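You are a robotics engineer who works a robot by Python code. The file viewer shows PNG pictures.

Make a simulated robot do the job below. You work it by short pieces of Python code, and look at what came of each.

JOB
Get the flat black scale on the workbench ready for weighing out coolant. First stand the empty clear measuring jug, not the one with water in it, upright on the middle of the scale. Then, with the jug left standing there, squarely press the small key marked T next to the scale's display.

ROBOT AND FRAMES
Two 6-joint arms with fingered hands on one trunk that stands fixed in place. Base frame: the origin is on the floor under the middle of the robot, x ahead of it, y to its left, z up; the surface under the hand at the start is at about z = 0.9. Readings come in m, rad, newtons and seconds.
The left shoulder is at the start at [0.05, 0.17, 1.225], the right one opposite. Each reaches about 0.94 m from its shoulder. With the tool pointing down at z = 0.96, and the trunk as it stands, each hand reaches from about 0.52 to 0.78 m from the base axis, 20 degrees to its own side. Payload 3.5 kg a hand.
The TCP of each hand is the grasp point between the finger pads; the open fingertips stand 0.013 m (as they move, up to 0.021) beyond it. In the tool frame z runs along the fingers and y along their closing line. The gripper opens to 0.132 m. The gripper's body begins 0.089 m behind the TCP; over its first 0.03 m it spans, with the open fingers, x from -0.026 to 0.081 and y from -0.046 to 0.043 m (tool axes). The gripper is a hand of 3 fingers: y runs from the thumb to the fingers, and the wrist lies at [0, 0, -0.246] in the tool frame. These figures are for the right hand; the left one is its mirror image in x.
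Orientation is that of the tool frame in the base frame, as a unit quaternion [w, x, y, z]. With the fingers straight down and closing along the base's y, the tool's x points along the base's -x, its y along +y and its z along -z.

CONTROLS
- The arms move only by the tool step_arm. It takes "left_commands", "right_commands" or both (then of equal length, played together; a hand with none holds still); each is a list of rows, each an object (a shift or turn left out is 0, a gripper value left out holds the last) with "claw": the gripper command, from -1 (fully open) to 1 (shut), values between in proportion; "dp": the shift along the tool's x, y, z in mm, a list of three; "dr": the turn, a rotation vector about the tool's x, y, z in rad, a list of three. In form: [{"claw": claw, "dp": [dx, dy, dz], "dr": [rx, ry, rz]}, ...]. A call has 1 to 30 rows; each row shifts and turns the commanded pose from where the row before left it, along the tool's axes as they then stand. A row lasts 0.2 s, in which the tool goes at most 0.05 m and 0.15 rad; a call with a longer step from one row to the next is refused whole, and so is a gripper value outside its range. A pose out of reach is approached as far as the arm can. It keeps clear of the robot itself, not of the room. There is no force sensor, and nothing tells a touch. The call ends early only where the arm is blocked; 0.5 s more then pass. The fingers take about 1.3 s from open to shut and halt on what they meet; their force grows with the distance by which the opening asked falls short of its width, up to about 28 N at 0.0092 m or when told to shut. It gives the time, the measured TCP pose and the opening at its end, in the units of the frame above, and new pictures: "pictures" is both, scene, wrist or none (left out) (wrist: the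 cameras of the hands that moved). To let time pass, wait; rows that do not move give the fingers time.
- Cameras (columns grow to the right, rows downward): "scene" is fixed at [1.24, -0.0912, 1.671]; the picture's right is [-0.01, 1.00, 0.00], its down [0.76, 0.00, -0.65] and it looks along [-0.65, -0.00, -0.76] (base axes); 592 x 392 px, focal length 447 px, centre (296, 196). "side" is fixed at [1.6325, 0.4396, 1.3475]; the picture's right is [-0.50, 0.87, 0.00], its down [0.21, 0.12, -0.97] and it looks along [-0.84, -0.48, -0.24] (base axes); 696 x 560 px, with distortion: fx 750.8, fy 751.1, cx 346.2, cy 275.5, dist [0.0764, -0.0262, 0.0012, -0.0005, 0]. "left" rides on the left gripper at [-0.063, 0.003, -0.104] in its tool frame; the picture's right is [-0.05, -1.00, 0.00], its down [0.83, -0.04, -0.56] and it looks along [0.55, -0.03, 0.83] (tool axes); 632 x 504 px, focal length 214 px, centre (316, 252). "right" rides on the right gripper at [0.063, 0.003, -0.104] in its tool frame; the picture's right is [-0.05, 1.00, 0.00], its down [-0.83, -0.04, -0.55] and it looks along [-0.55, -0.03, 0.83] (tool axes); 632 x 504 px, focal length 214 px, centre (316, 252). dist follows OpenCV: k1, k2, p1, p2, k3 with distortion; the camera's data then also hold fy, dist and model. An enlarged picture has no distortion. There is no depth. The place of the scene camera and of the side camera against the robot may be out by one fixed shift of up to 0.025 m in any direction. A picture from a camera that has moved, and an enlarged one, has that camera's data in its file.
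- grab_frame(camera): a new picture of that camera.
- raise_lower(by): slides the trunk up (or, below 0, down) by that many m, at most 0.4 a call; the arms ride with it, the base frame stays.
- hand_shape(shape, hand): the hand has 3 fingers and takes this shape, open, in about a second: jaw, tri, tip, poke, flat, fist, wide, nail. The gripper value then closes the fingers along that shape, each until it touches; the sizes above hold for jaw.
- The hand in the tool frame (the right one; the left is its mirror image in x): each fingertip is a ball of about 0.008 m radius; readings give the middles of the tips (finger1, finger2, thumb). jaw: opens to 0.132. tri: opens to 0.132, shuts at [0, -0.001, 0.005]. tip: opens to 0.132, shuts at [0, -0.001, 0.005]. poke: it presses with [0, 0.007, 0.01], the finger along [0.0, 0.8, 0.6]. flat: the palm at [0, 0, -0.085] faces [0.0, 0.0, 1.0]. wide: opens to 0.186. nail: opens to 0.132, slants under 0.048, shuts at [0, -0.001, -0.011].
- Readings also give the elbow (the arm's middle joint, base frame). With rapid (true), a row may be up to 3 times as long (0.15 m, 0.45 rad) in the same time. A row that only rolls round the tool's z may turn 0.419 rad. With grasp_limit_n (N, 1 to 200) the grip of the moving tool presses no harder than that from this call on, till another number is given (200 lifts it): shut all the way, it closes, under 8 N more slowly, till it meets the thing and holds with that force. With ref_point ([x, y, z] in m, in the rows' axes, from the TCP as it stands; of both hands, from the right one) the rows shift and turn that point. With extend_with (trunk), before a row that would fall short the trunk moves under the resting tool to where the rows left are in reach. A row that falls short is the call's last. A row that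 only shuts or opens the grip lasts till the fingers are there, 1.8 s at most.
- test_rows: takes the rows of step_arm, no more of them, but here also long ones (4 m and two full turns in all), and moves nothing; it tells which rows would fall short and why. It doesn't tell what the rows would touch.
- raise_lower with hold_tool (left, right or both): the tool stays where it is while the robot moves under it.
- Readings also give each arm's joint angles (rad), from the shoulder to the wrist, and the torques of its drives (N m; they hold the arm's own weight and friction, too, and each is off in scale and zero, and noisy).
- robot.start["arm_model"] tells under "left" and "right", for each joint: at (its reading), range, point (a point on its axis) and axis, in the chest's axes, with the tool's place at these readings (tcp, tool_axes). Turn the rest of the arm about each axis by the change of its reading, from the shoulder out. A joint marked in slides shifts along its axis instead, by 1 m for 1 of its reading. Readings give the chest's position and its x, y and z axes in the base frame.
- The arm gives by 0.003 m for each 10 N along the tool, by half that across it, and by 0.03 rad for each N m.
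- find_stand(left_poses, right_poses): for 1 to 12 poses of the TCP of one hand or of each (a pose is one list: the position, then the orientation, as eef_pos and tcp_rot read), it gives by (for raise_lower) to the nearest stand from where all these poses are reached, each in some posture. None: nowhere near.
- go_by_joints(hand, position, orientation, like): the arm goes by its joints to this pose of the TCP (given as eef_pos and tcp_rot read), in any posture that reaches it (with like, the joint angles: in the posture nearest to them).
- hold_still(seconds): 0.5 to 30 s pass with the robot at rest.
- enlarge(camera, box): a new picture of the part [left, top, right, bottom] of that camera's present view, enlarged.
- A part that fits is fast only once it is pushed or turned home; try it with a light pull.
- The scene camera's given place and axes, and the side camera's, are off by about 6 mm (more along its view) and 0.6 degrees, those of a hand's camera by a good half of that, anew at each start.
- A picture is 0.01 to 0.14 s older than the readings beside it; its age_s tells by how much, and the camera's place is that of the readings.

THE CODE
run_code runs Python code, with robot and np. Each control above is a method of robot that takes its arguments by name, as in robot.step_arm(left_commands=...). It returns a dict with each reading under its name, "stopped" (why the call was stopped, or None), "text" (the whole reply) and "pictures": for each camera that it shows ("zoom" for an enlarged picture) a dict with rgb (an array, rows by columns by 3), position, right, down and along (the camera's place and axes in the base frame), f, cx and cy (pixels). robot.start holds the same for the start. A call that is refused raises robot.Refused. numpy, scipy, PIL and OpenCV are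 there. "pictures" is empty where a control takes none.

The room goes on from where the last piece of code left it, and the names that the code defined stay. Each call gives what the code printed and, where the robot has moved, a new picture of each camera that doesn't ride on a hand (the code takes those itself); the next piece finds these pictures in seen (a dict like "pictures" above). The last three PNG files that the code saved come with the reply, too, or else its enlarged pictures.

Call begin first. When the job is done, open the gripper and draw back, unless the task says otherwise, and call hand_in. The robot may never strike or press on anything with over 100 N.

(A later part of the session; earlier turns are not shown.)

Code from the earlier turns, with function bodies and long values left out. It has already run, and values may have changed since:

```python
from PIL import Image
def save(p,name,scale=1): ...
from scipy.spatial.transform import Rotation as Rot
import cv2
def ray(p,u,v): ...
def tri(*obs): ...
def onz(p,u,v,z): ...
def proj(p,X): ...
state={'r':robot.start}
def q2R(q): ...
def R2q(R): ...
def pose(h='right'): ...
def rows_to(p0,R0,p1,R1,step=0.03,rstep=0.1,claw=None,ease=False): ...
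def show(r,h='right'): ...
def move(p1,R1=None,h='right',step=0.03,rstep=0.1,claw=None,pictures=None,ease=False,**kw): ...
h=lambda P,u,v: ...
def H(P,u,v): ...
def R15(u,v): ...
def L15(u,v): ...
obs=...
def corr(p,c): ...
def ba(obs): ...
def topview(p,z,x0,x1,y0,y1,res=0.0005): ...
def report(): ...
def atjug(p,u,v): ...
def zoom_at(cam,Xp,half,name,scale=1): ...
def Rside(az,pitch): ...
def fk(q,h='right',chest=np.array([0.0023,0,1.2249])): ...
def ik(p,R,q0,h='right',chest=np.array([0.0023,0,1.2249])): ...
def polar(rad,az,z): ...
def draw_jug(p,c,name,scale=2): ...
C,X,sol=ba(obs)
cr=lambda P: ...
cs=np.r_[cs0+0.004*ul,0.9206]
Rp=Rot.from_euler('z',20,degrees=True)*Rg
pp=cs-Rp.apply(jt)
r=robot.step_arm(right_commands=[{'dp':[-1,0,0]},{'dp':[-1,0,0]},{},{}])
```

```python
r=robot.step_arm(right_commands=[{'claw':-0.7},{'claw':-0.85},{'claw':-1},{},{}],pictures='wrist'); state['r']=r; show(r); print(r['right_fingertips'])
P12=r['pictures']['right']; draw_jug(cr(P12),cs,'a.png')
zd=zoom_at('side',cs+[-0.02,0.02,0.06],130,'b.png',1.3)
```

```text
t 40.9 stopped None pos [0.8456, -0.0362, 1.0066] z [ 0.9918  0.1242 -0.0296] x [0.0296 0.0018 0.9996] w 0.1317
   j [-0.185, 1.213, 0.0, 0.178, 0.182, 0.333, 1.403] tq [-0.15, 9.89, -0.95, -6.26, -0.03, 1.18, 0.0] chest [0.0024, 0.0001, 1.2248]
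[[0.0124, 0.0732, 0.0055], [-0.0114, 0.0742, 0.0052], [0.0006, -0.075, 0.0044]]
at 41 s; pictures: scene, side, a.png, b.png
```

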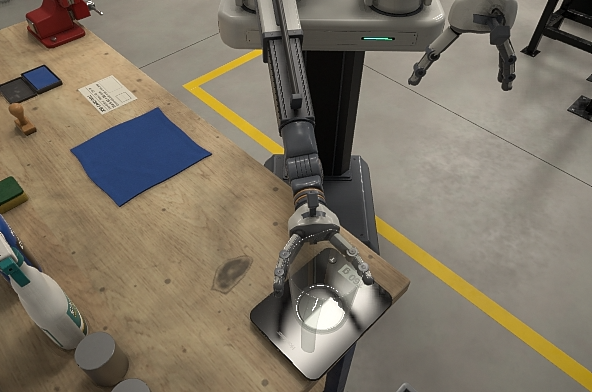

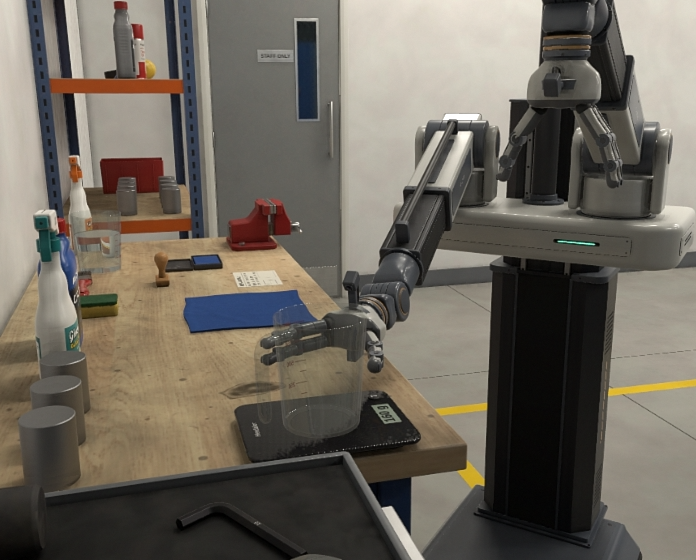

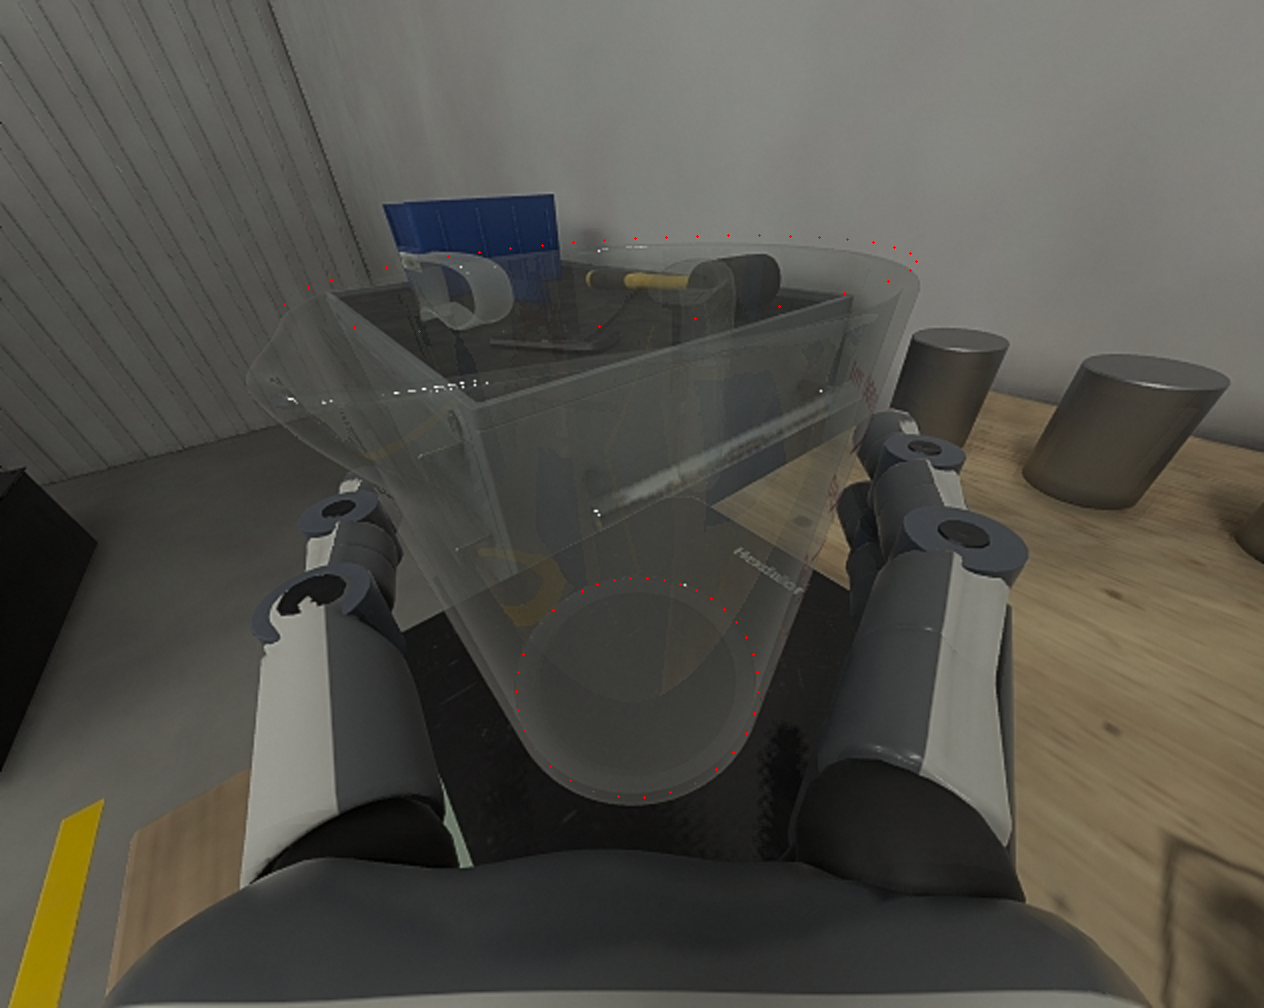

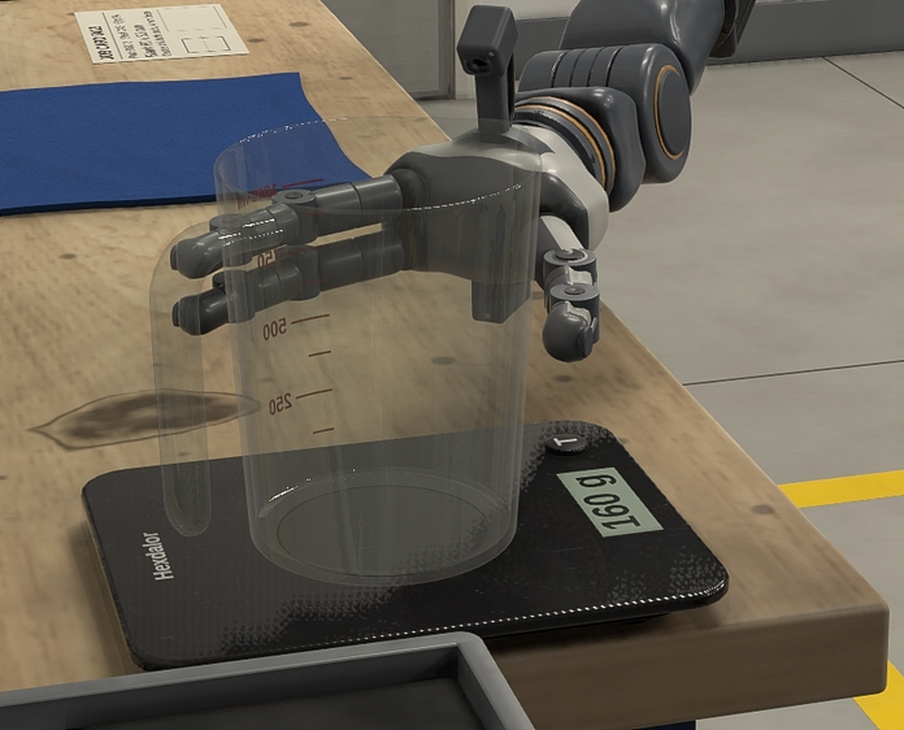

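```python
p,R=pose(); back=-R.as_matrix()[:,2].copy(); back[2]=0; back/=np.linalg.norm(back)
r=move(p+0.10*back,R,step=0.015,ease=True,pictures='wrist'); P13=r['pictures']['right']; save(P13,'a.png',2)
r=move(p+0.16*back,R,step=0.02,pictures='wrist'); P14=r['pictures']['right']; draw_jug(cr(P14),cs,'b.png')
u,v=proj(cr(P14),X['T']); print(u,v, proj(cr(P13),X['T']))
Z14=robot.enlarge(camera='right',box=[int(u-50),int(v-40),int(u+50),int(v+40)])['pictures']['zoom']; save(Z14,'c.png'); print(proj(cr(Z14),X['T']))
```

```text
t 43.6 stopped None pos [0.7458, -0.0484, 1.005] z [ 0.9917  0.1256 -0.0267] x [0.0269 0.0003 0.9996] w 0.1317
   j [-0.197, 1.14, 0.0, 0.086, 0.18, 0.407, 1.41] tq [0.15, 8.09, -1.02, -7.51, -0.1, 1.19, 0.03] chest [0.0023, 0.0001, 1.2249]
t 44.8 stopped None pos [0.6871, -0.0563, 1.0069] z [ 0.9916  0.1256 -0.0296] x [0.0297 0.0005 0.9996] w 0.1317
   j [-0.209, 1.089, 0.0, 0.031, 0.187, 0.461, 1.408] tq [-0.07, 7.63, -0.91, -8.69, -0.08, 1.12, 0.02] chest [0.0023, 0.0001, 1.2248]
281.2938852285424 279.68031658707156 [272.4784 328.8804]
[317.8774 256.2653]
at 45 s; pictures: scene, side, a.png, b.png, c.png
```

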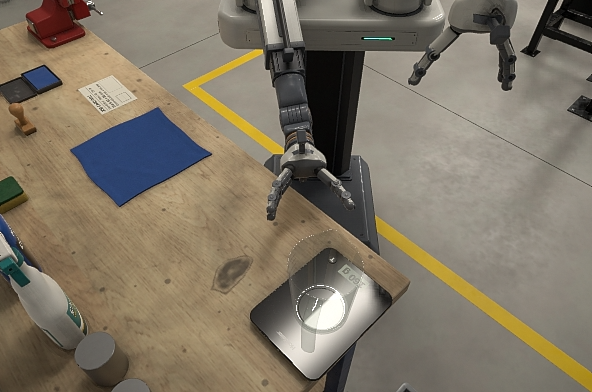

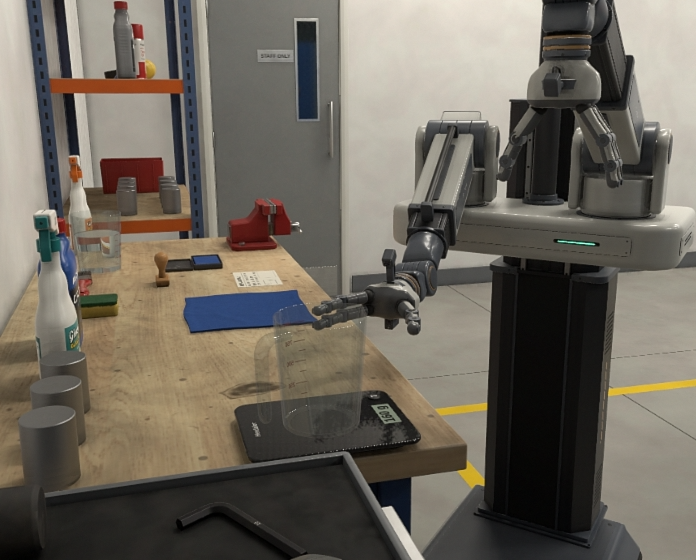

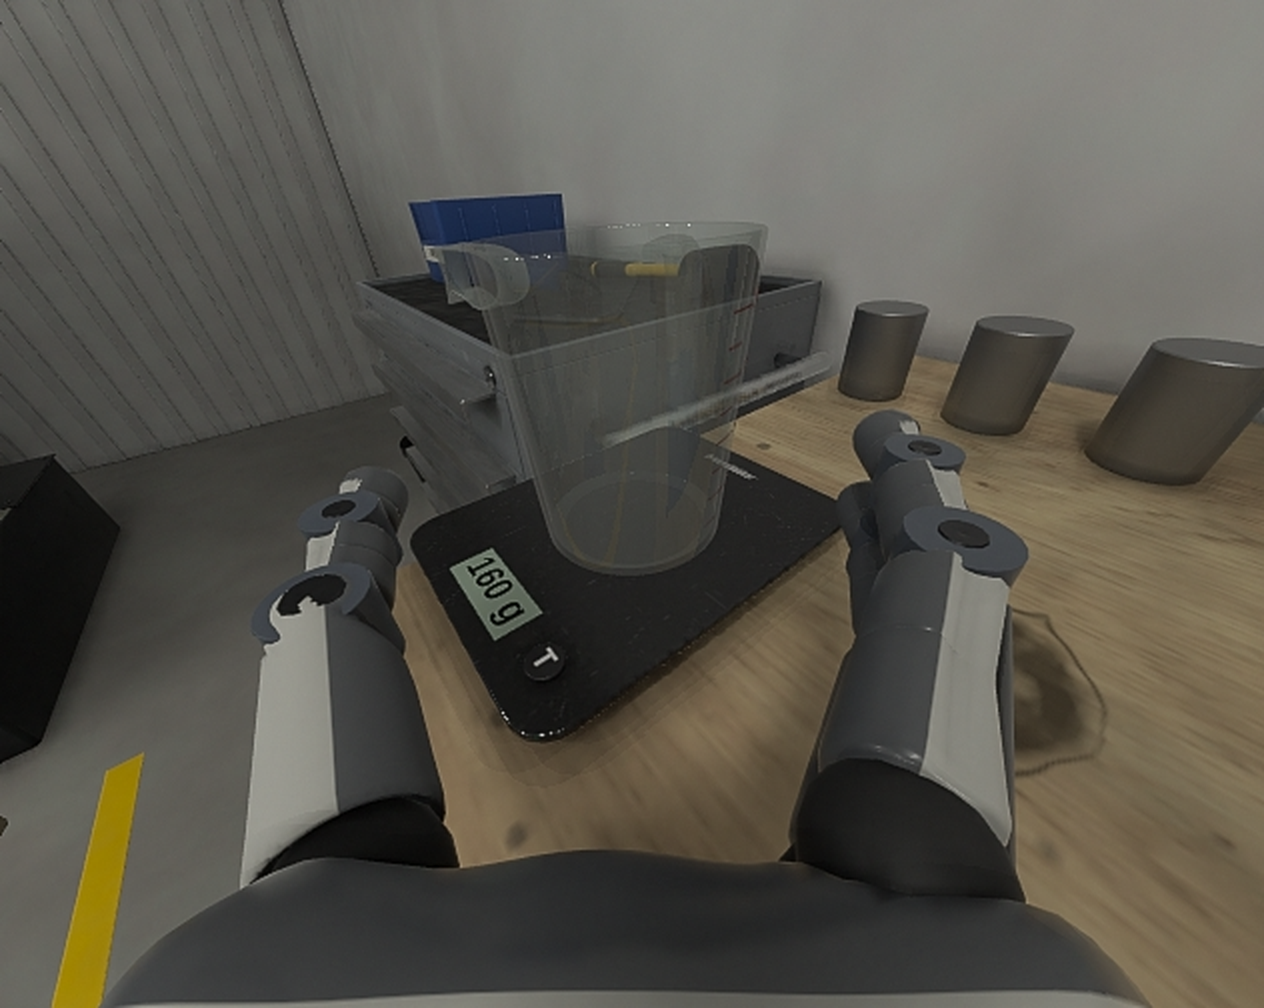

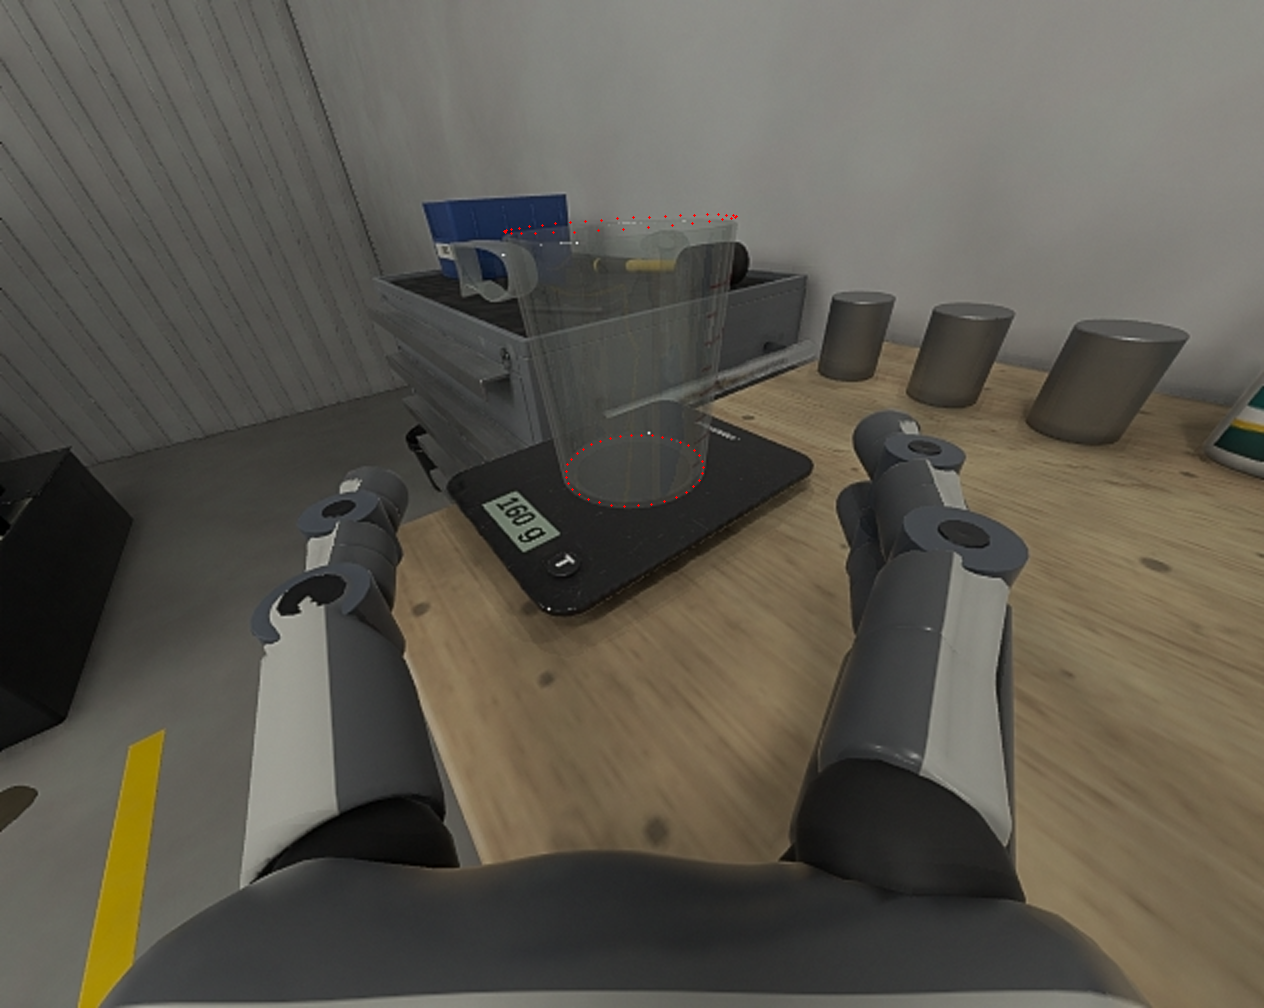

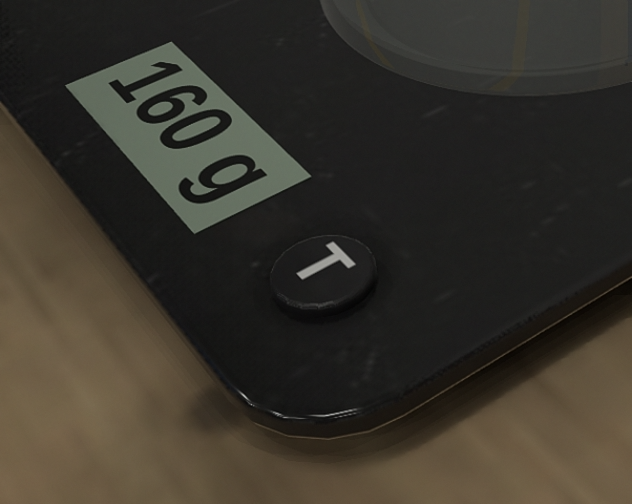

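```python
obs['T']+= [('right',Z14,323,270),H(P13,544,660)]
obs['d1']+=[('right',Z14,195,234)]; obs['d2']+=[('right',Z14,312,177)]; obs['d3']+=[('right',Z14,171,41)]; obs['d4']+=[('right',Z14,65,85)]
obs['dot6']+=[H(P14,546,679),H(P13,517,835)]; obs['dot3']+=[H(P14,421,609)]; obs['dot2b']+=[H(P14,656,829)]; obs['dot5']+=[H(P14,748,417),H(P13,763,446)]
C,X,sol=ba(obs); report(); print(C);[print(k,X[k]) for k in('T','d1','d2','d3','d4','dot6')]
def Rthumb(az,tilt):
    a=np.radians(az);t=np.radians(tilt); f=np.array([np.cos(a),np.sin(a),0]); dn=np.array([0,0,-1.])
    z=dn*np.cos(t)+f*np.sin(t); y=-(f*np.cos(t)-dn*np.sin(t))
    return Rot.from_matrix(np.stack([np.cross(y,z),y,z],1))
th=np.array([0.0002,-0.075,0.0042])
Rk=Rthumb(45,-12)
for tl in (-12,12):
    Rk=Rthumb(45,tl); print(tl,'thumb',Rk.apply(th),'finger',Rk.apply([0,0.074,0.005]),'wrist',Rk.apply([0,0,-0.246]),'distal dir',Rk.apply([0,-np.sin(0.21),np.cos(0.21)]))
```

```text
{'right': array([ 0.0027, -0.0012, -0.0053, -0.003 , -0.0011, -0.0035]), 'left': array([-0.0027, -0.0001,  0.0002, -0.002 , -0.0013,  0.0005]), 'scene': array([ 0.0191, -0.0127,  0.0203,  0.0001, -0.0048, -0.0049]), 'side': array([ 0.0105,  0.0179, -0.0017,  0.0142,  0.0067,  0.0081])}
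T [ 0.744  -0.008   0.9204]
d1 [0.7529 0.018  0.9181]
d2 [0.7701 0.001  0.9182]
d3 [0.8137 0.0441 0.9178]
d4 [0.7962 0.0609 0.9178]
dot6 [ 0.6887 -0.0112  0.9001]
-12 thumb [ 0.0514  0.0511 -0.0197] finger [-0.0519 -0.0519  0.0105] wrist [0.0362 0.0362 0.2406] distal dir [ 0.0004  0.0004 -1.    ]
12 thumb [0.0526 0.0524 0.0115] finger [-0.0504 -0.0504 -0.0203] wrist [-0.0362 -0.0362  0.2406] distal dir [ 0.288   0.288  -0.9133]
at 45 s; pictures: none, as the robot has not moved
```

```python
K=np.array([0.7437,-0.008,0.9215])
Rk=Rthumb(-15,-7)
def tcp_for(ballbottom,R=None):
    R=Rk if R is None else R
    return np.array(ballbottom)+[0,0,0.008]-R.apply(th)
q0=[-0.25,1.5,0,0.25,0,-1.6,-2.6]
for nm,b in [('press',K-[0,0,0.005]),('above',K+[0,0,0.03]),('back',K+[-0.06,0,0.06]),('stage',[0.66,-0.24,1.07])]:
    print(nm,tcp_for(b),ik(tcp_for(b),Rk,q0))
r=move(polar(0.645,-7,1.02),Rside(-7,2),step=0.03)
r=move(polar(0.67,-7,1.09),Rside(-7,2),step=0.03)
ps=tcp_for([0.68,-0.24,1.08]); Rs=Rthumb(-35,-7); q,e=ik(ps,Rs,[0.1,1.7,0,0.2,0,-1.8,-2.6]); print(q,e)
r=robot.go_by_joints(hand='right',position=ps.tolist(),orientation=R2q(Rs),like=q.tolist()); state['r']=r; show(r)
```

```text
press [0.6723 0.0113 0.9378] (array([-0.2607,  1.5055,  0.    ,  0.2544,  0.0613, -1.6124, -2.6198]), np.float64(5.169350588315891e-14))
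above [0.6723 0.0113 0.9728] (array([-0.2607,  1.5575,  0.    ,  0.253 ,  0.0615, -1.6642, -2.6166]), np.float64(1.226157273359205e-12))
back [0.6123 0.0113 1.0028] (array([-0.2858,  1.6051,  0.    ,  0.1956,  0.0645, -1.7101, -2.5884]), np.float64(1.6013357273979795e-09))
stage [ 0.5886 -0.2207  1.0913] (array([ 0.103 ,  1.7608,  0.    ,  0.1601,  0.0203, -1.8824, -2.9777]), np.float64(3.051882433656827e-10))
t 46.5 stopped None pos [0.6893, -0.2497, 1.0214] z [ 0.9921 -0.1199 -0.0368] x [ 0.0366 -0.0036  0.9993] w 0.1317
   j [0.127, 1.119, 0.0, 0.021, -0.021, 0.415, 1.588] tq [-0.75, 7.37, -0.82, -8.41, 0.03, 1.25, -0.02] chest [0.0022, -0.0003, 1.2248]
t 47.7 stopped None pos [0.7175, -0.2508, 1.0899] z [ 0.9924 -0.1172 -0.0382] x [ 0.038  -0.0037  0.9993] w 0.1317
   j [0.12, 1.286, 0.0, 0.023, -0.002, 0.248, 1.571] tq [-0.04, 7.4, -0.96, -4.93, -0.04, 1.3, 0.03] chest [0.0022, -0.0002, 1.2248]
[ 0.1164  1.772   0.      0.1783  0.0608 -1.8801 -2.6317] 1.2318126685360285e-11
t 52.5 stopped None pos [0.609, -0.2207, 1.1015] z [-0.1028  0.0682 -0.9924] x [-0.5766 -0.817   0.0036] w 0.1317
   j [0.115, 1.777, 0.0, 0.18, 0.059, -1.887, -2.628] tq [-0.8, 9.41, -1.03, 5.19, 0.04, -0.08, 0.06] chest [0.0025, -0.0002, 1.2248]
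at 52 s; pictures: scene, side
```

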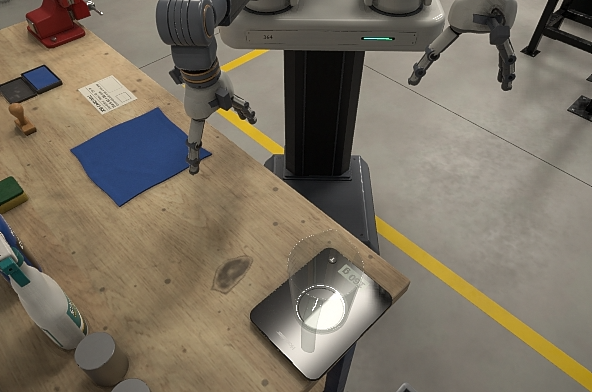

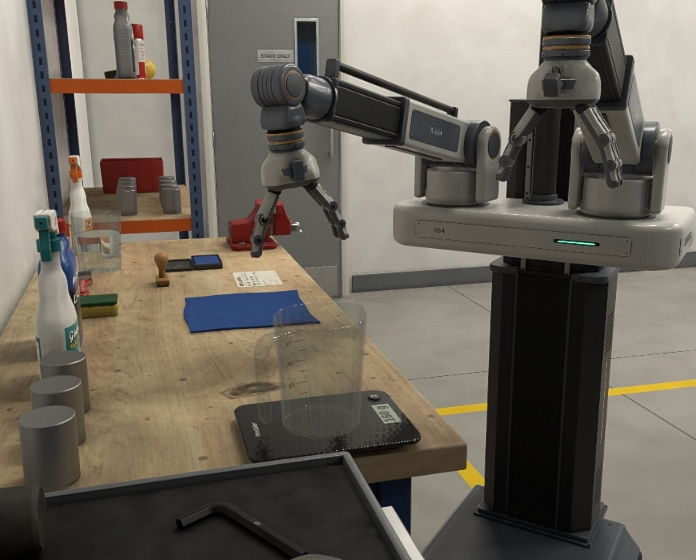

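```python
p,R=pose(); tw=p+R.apply(th)
zt=zoom_at('side',tw+[0,0,0.025],58,'a.png',1.3); print(proj(zt,tw)*1.3)
r=move(tcp_for([0.66,-0.06,1.0]),Rk,step=0.03,ease=True)
r=move(tcp_for(K+[-0.05,0.0,0.04]),Rk,step=0.02,ease=True,pictures='wrist'); P15=r['pictures']['right']; save(P15,'b.png',2)
zd=zoom_at('side',K+[0,0,0.10],150,'c.png',1.3)
```

```text
[458.4548 488.505 ]
t 55.4 stopped None pos [0.5896, -0.0393, 1.0206] z [-0.1138  0.0333 -0.9929] x [-0.2559 -0.9667 -0.0031] w 0.1317
   j [-0.211, 1.644, 0.0, 0.161, 0.058, -1.747, -2.665] tq [-0.65, 9.09, -0.9, 2.26, -0.01, -0.14, 0.03] chest [0.0023, 0.0, 1.2249]
t 57.1 stopped None pos [0.6196, 0.0127, 0.9843] z [-0.1174  0.0282 -0.9927] x [-0.257  -0.9664  0.003 ] w 0.1317
   j [-0.283, 1.578, 0.0, 0.202, 0.063, -1.682, -2.595] tq [0.14, 10.07, -1.01, 0.95, 0.03, -0.04, 0.01] chest [0.0025, 0.0002, 1.2249]
at 57 s; pictures: scene, side, a.png, b.png, c.png
```

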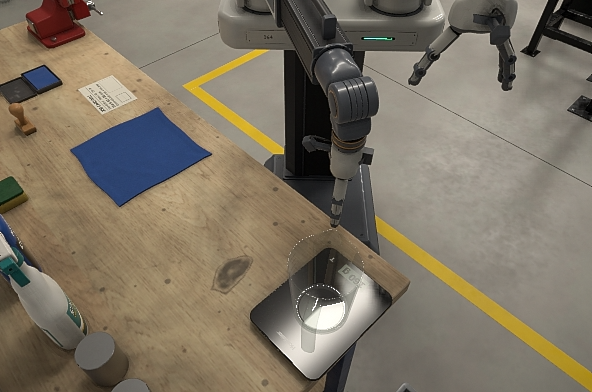

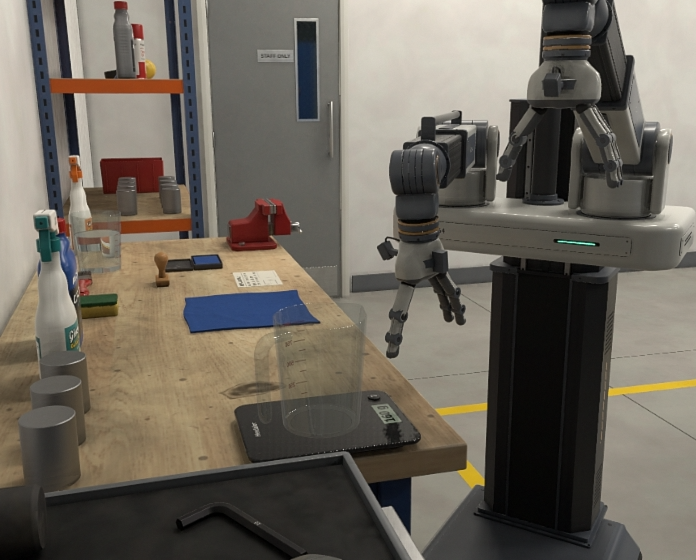

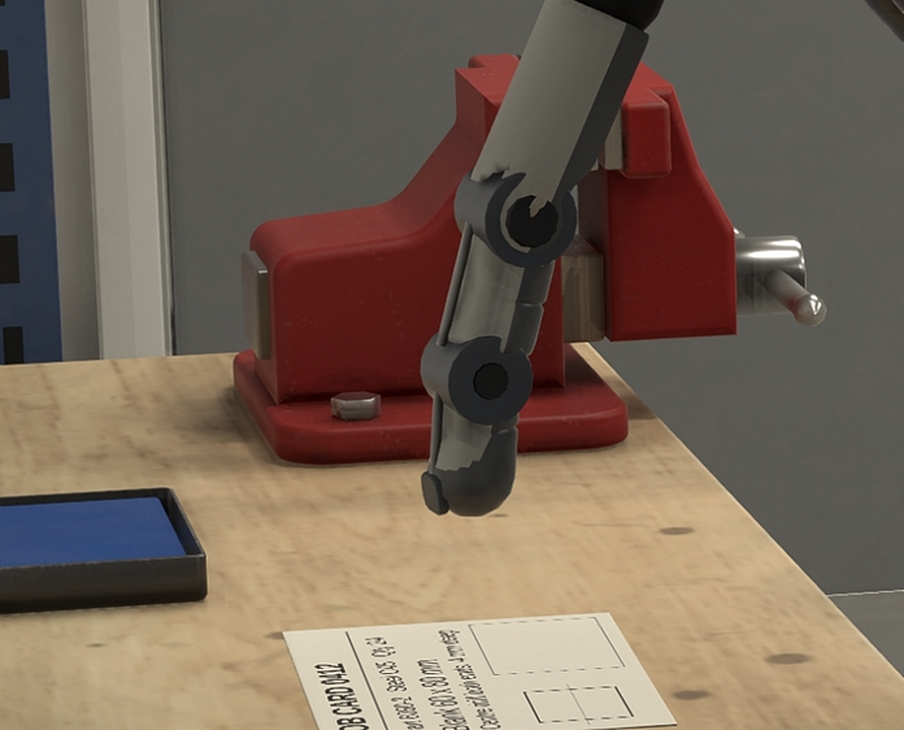

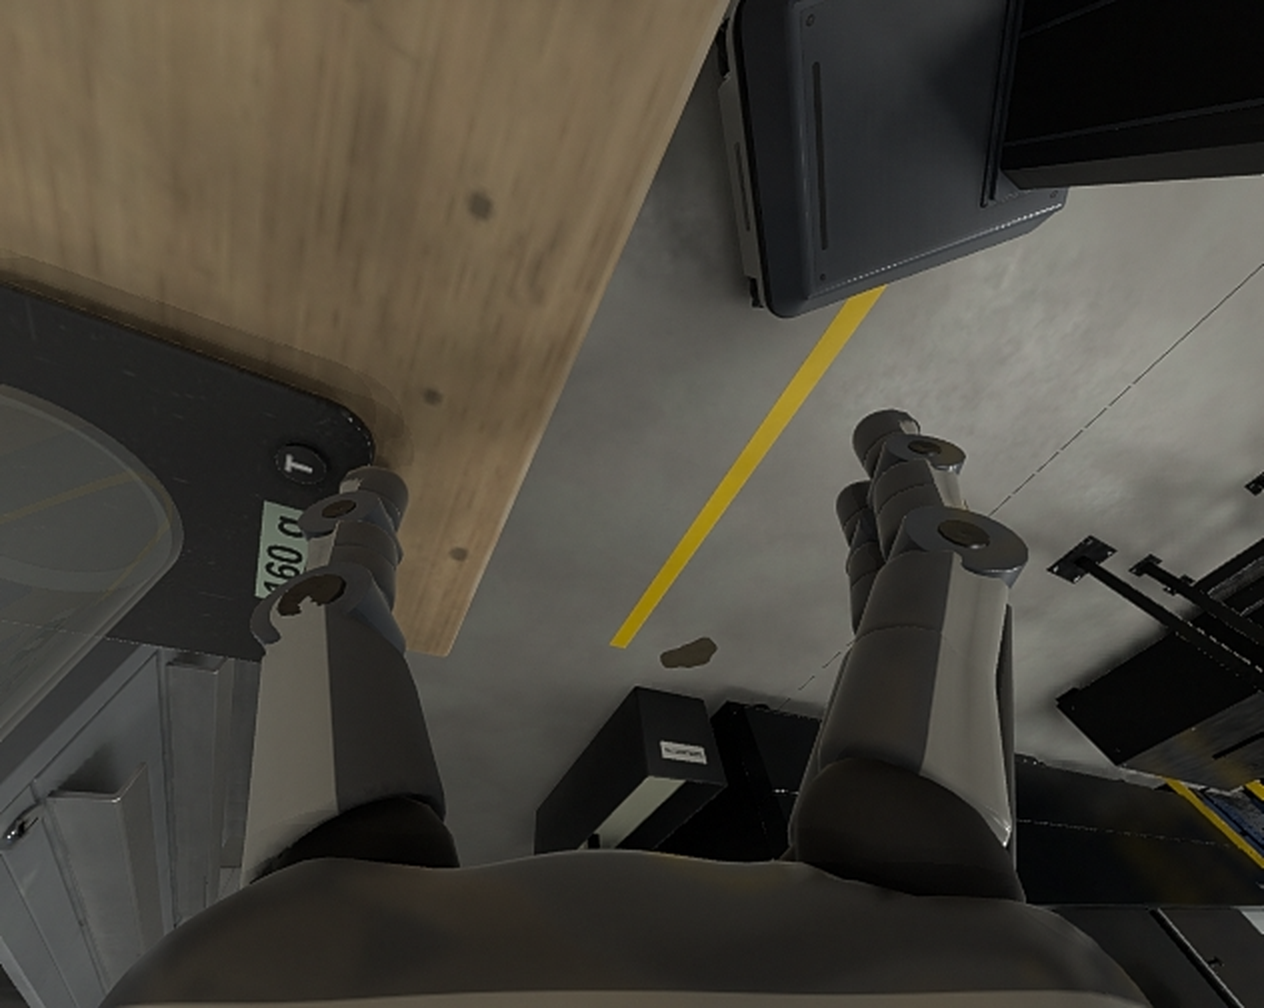

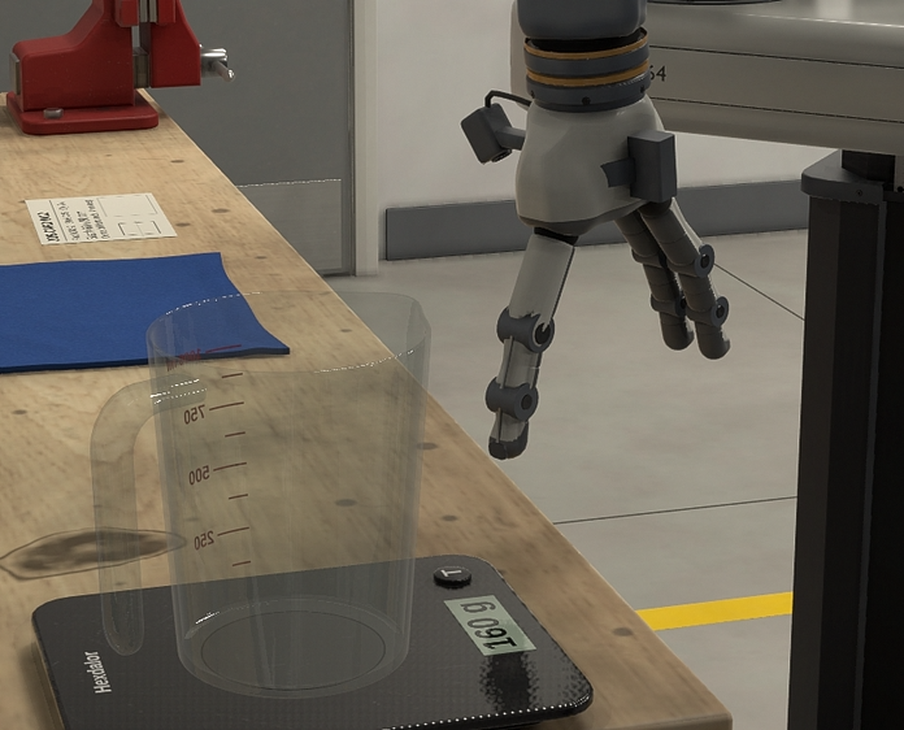

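```python
def zoom_hand(Xp,half,name,scale=1):
    g=robot.grab_frame(camera='right')['pictures']['right']; u,v=proj(cr(g),Xp)
    z=robot.enlarge(camera='right',box=[int(u-half),int(v-half*0.8),int(u+half),int(v+half*0.8)])['pictures']['zoom']
    if name: save(z,name,scale)
    return z
Z15=zoom_hand(K,52,'a.png'); print(proj(cr(Z15),K))
Rk=Rthumb(-15,-5.5)
r=move(tcp_for(K+[0,0,0.016]),Rk,step=0.01,ease=True); print(r['right_fingertips'])
p,R=pose(); tw=p+R.apply(th); print('thumb centre',tw)
Z16=zoom_hand(K,52,'b.png'); print(proj(cr(Z16),K),proj(cr(Z16),tw))
zd=zoom_at('side',K+[0,0,0.015],58,'c.png',1.3); print(proj(zd,K)*1.3,proj(zd,tw)*1.3)
```

```text
[318.981  254.0065]
t 59.4 stopped None pos [0.6715, 0.0093, 0.9552] z [-0.0959  0.0296 -0.995 ] x [-0.2559 -0.9667 -0.0041] w 0.1317
   j [-0.26, 1.536, 0.0, 0.248, 0.054, -1.623, -2.621] tq [-0.2, 10.91, -1.01, 0.02, 0.04, 0.03, 0.0] chest [0.0025, 0.0002, 1.2248]
[[0.0124, 0.0732, 0.0055], [-0.0114, 0.0742, 0.0052], [0.0006, -0.075, 0.0044]]
thumb centre [ 0.7432 -0.0098  0.9435]
[320.1846 254.8823] [239.0153 340.4735]
[452.6315 448.8096] [445.197  332.2675]
at 59 s; pictures: scene, side, a.png, b.png, c.png
```

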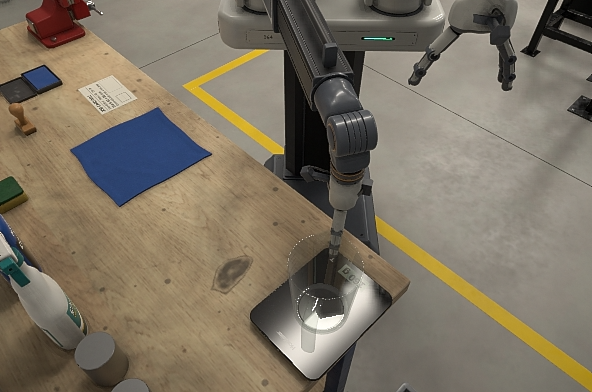

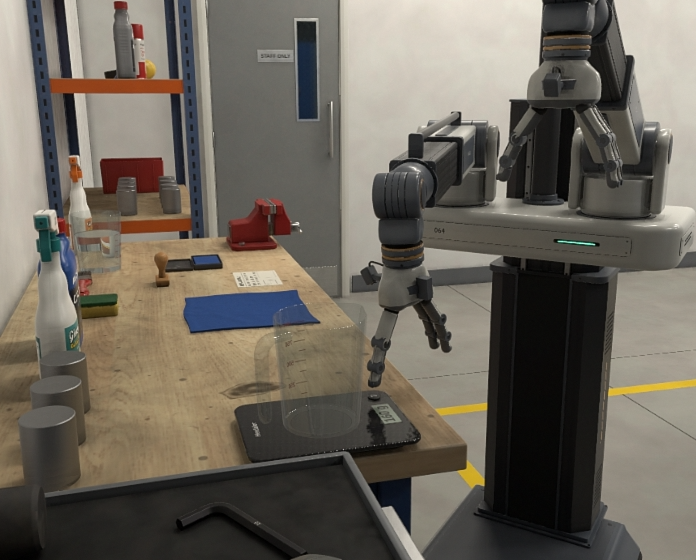

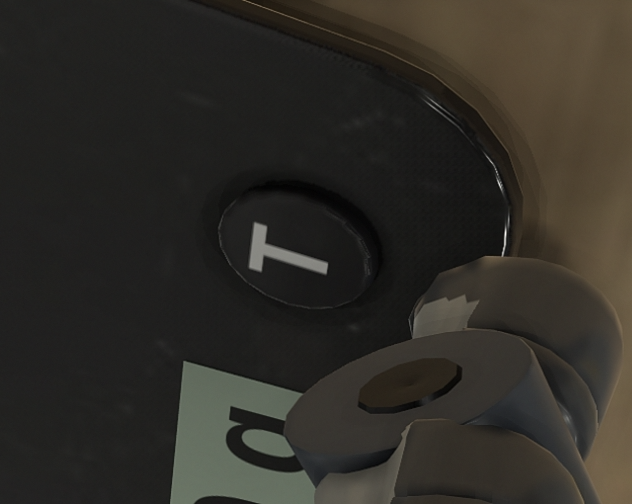

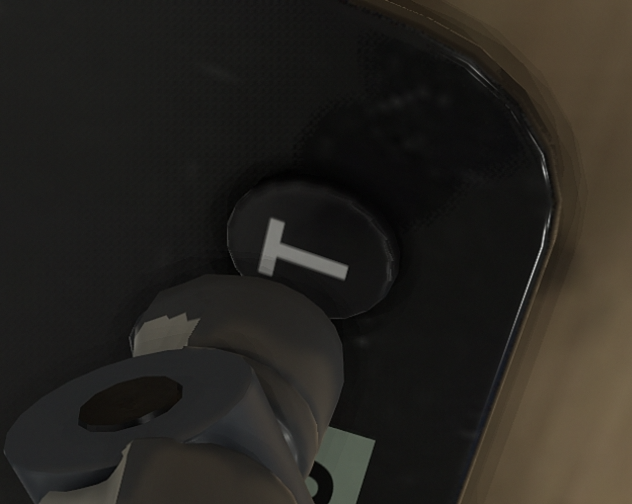

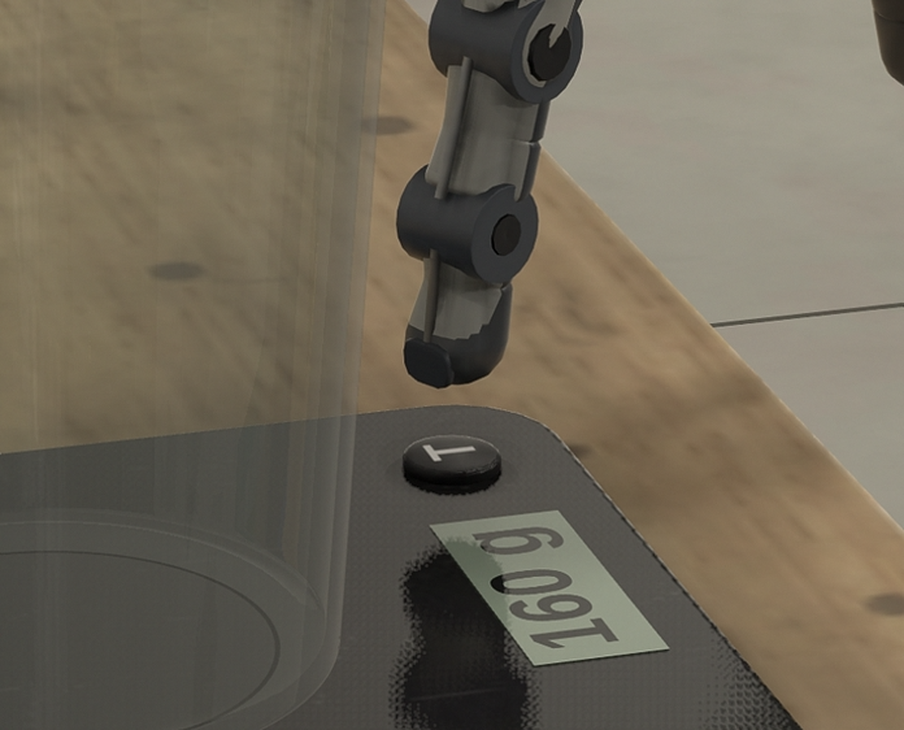

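```python
Kk=tri((cr(Z16),309,252),(zd,452/1.3,454/1.3)); Tt=tri((cr(Z16),250,360),(zd,455/1.3,337/1.3))
print(Kk,Tt,Kk[0]-Tt[0]); print(tri((cr(Z16),309,252),(cr(Z15),294,250),(cr(Z14),323,270)))
im=np.asarray(Z16['rgb']).astype(np.uint8).copy(); im=np.clip(im.astype(float)*2,0,255).astype(np.uint8)
c=cr(Z16); 
# sphere outline
o=c['position']; d=Tt[0]-o; L=np.linalg.norm(d); d/=L; a=np.cross(d,[0,0,1]);a/=np.linalg.norm(a);b=np.cross(d,a)
for t in np.linspace(0,2*np.pi,60):
    u,v=proj(c,Tt[0]+0.0085*(a*np.cos(t)+b*np.sin(t))); cv2.circle(im,(int(u),int(v)),1,(255,0,0),-1)
    u,v=proj(c,Kk[0]+0.0085*np.array([np.cos(t),np.sin(t),0])); cv2.circle(im,(int(u),int(v)),1,(0,255,0),-1)
Image.fromarray(im).save('a.png')
```

```text
(array([ 0.7448, -0.0081,  0.9208]), array([0.0005, 0.0005])) (array([ 0.7439, -0.0074,  0.9432]), array([0.0001, 0.0001])) [ 0.001  -0.0007 -0.0224]
(array([ 0.7481, -0.0076,  0.9166]), array([0.0007, 0.0018, 0.0012]))
at 59 s; pictures: a.png
```

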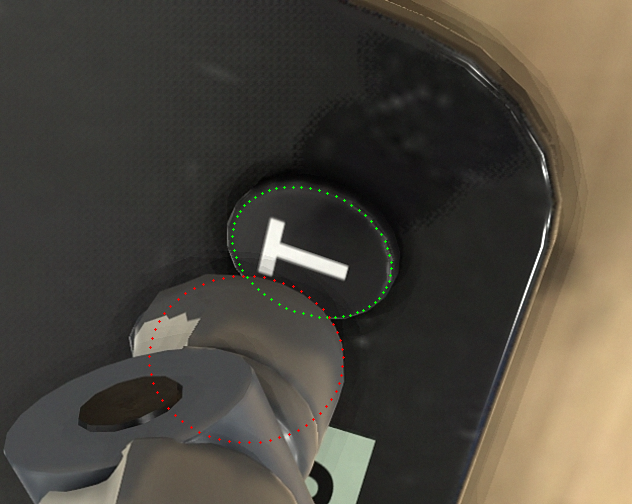

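```python
def nudge(d,n=1,extra=1,**kw):
    p,R=pose(); dp=(R.inv().apply(np.array(d,float))/n).tolist()
    r=robot.step_arm(right_commands=[{'dp':dp}]*n+[{}]*extra,**kw); state['r']=r; show(r)
    p,R=pose(); print('   thumb',p+R.apply(r['right_fingertips'][2]),r['right_fingertips'][2]); return r
r=nudge([0.3,-0.3,-11],4,grasp_limit_n=200)
zd=zoom_at('side',K+[0,0,0.015],58,'c.png',1.3)
Z17=zoom_hand(K,52,'b.png')
```

```text
t 60.7 stopped None pos [0.6728, 0.0095, 0.9457] z [-0.0959  0.0296 -0.995 ] x [-0.2559 -0.9667 -0.0041] w 0.1317
   j [-0.26, 1.522, 0.0, 0.25, 0.054, -1.607, -2.625] tq [-0.33, 10.84, -1.06, 0.09, 0.05, -0.05, -0.01] chest [0.0025, 0.0002, 1.2249]
   thumb [ 0.7444 -0.01    0.9338] [0.0006, -0.075, 0.0044]
at 61 s; pictures: scene, side, c.png, b.png
```

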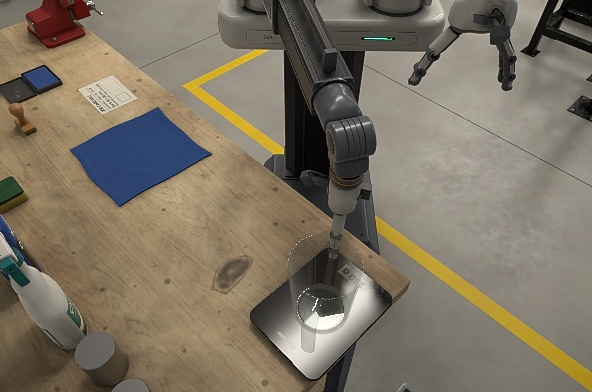

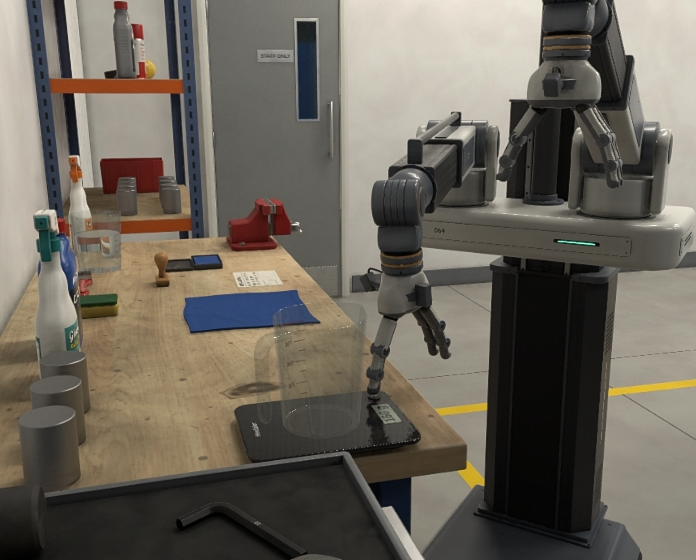

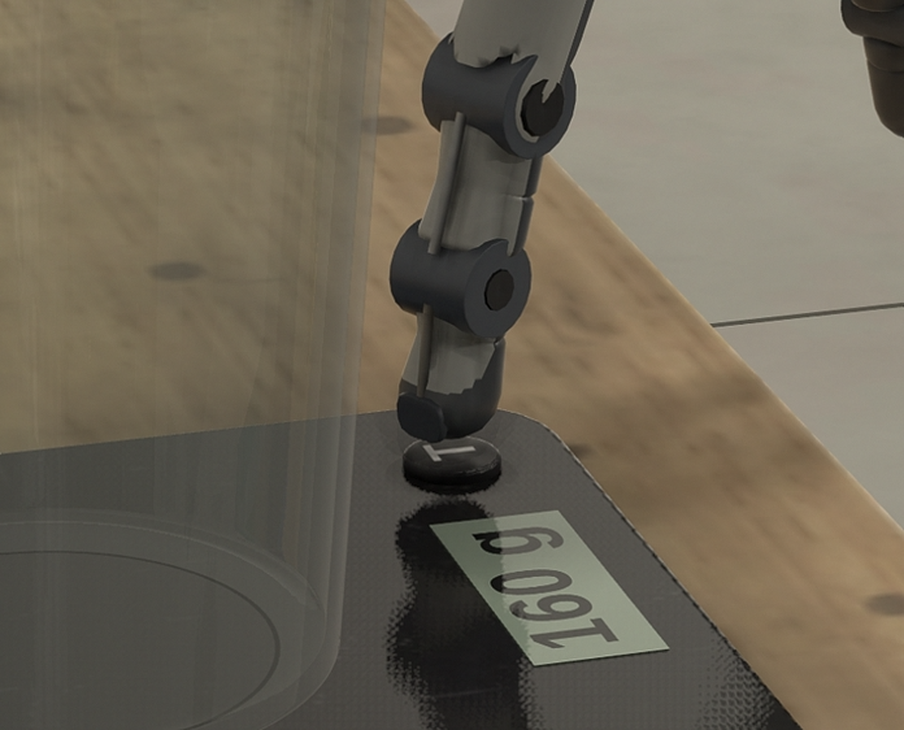

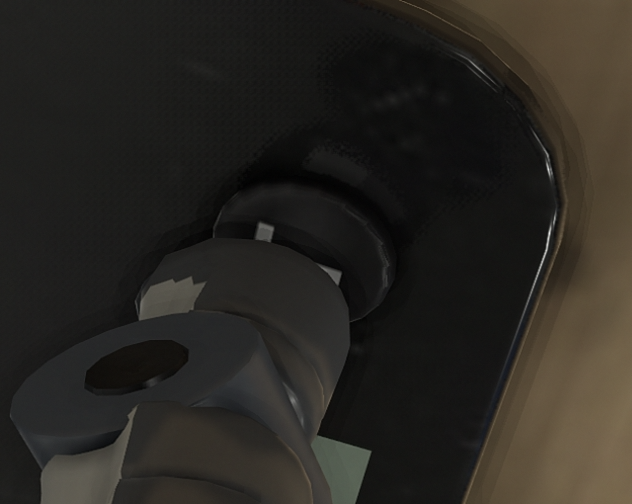

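```python
r=nudge([-0.7,0.2,-1.5],1,0)
r=nudge([0,0,-4.5],3,1)
zd=zoom_at('side',K+[0,0,0.015],58,'c.png',1.3)
```

```text
t 61.2 stopped None pos [0.673, 0.0092, 0.9433] z [-0.0959  0.0296 -0.995 ] x [-0.2559 -0.9667 -0.0041] w 0.1317
   j [-0.26, 1.518, 0.0, 0.25, 0.054, -1.606, -2.623] tq [-0.22, 10.82, -1.06, 0.17, 0.04, -0.01, 0.0] chest [0.0025, 0.0002, 1.2248]
   thumb [ 0.7446 -0.0103  0.9314] [0.0006, -0.075, 0.0044]
t 62.1 stopped None pos [0.6719, 0.0093, 0.9398] z [-0.0958  0.0296 -0.995 ] x [-0.2571 -0.9664 -0.004 ] w 0.1317
   j [-0.26, 1.513, 0.0, 0.25, 0.054, -1.599, -2.625] tq [-0.31, 10.48, -1.1, -0.64, -0.02, -0.09, 0.06] chest [0.0024, 0.0002, 1.2249]
   thumb [ 0.7443 -0.0098  0.9283] [-0.0001, -0.0756, 0.0039]
at 62 s; pictures: scene, side, c.png
```

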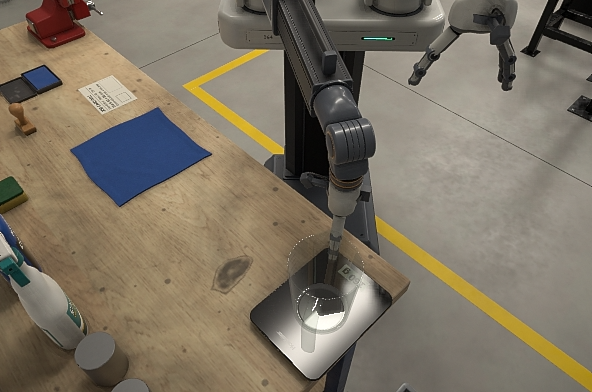

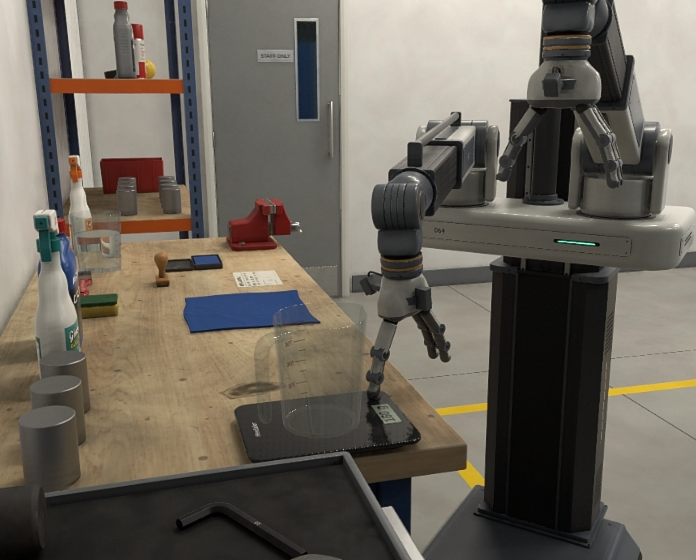

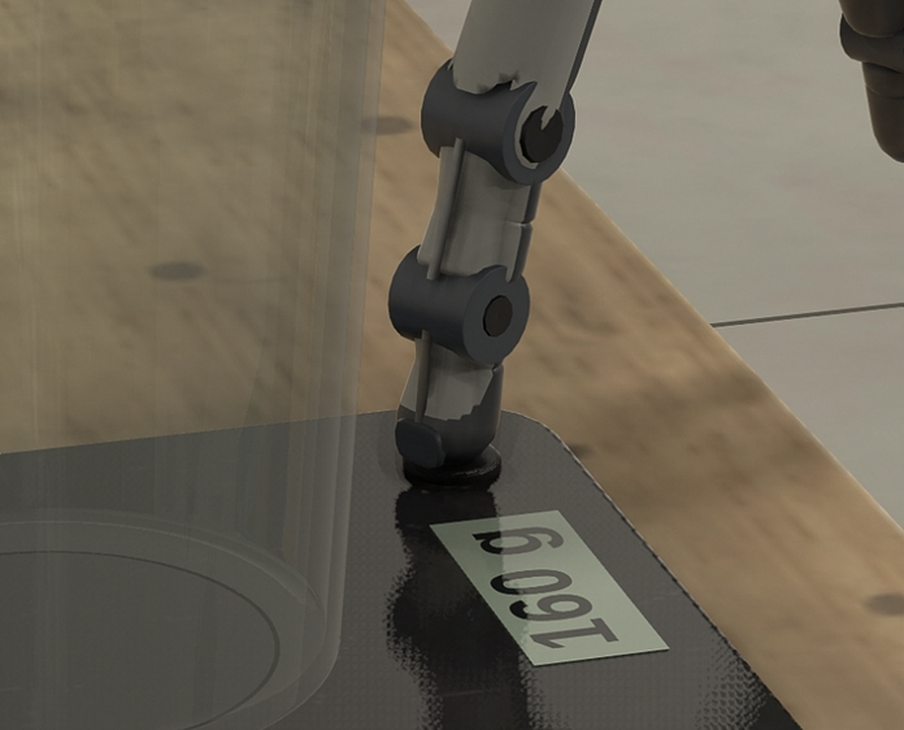

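```python
r=nudge([-0.4,0.3,-2],2,1)
zd=zoom_at('side',K+[0,0,0.015],58,'c.png',1.3)
```

```text
t 62.9 stopped None pos [0.6722, 0.0085, 0.938] z [-0.0958  0.0296 -0.995 ] x [-0.2571 -0.9664 -0.004 ] w 0.1313
   j [-0.26, 1.51, 0.0, 0.248, 0.052, -1.593, -2.623] tq [-0.61, 10.06, -0.97, -0.87, 0.09, -0.29, 0.03] chest [0.0024, 0.0002, 1.2249]
   thumb [ 0.7449 -0.0112  0.9268] [0.0004, -0.0761, 0.0036]
at 63 s; pictures: scene, side, c.png
```

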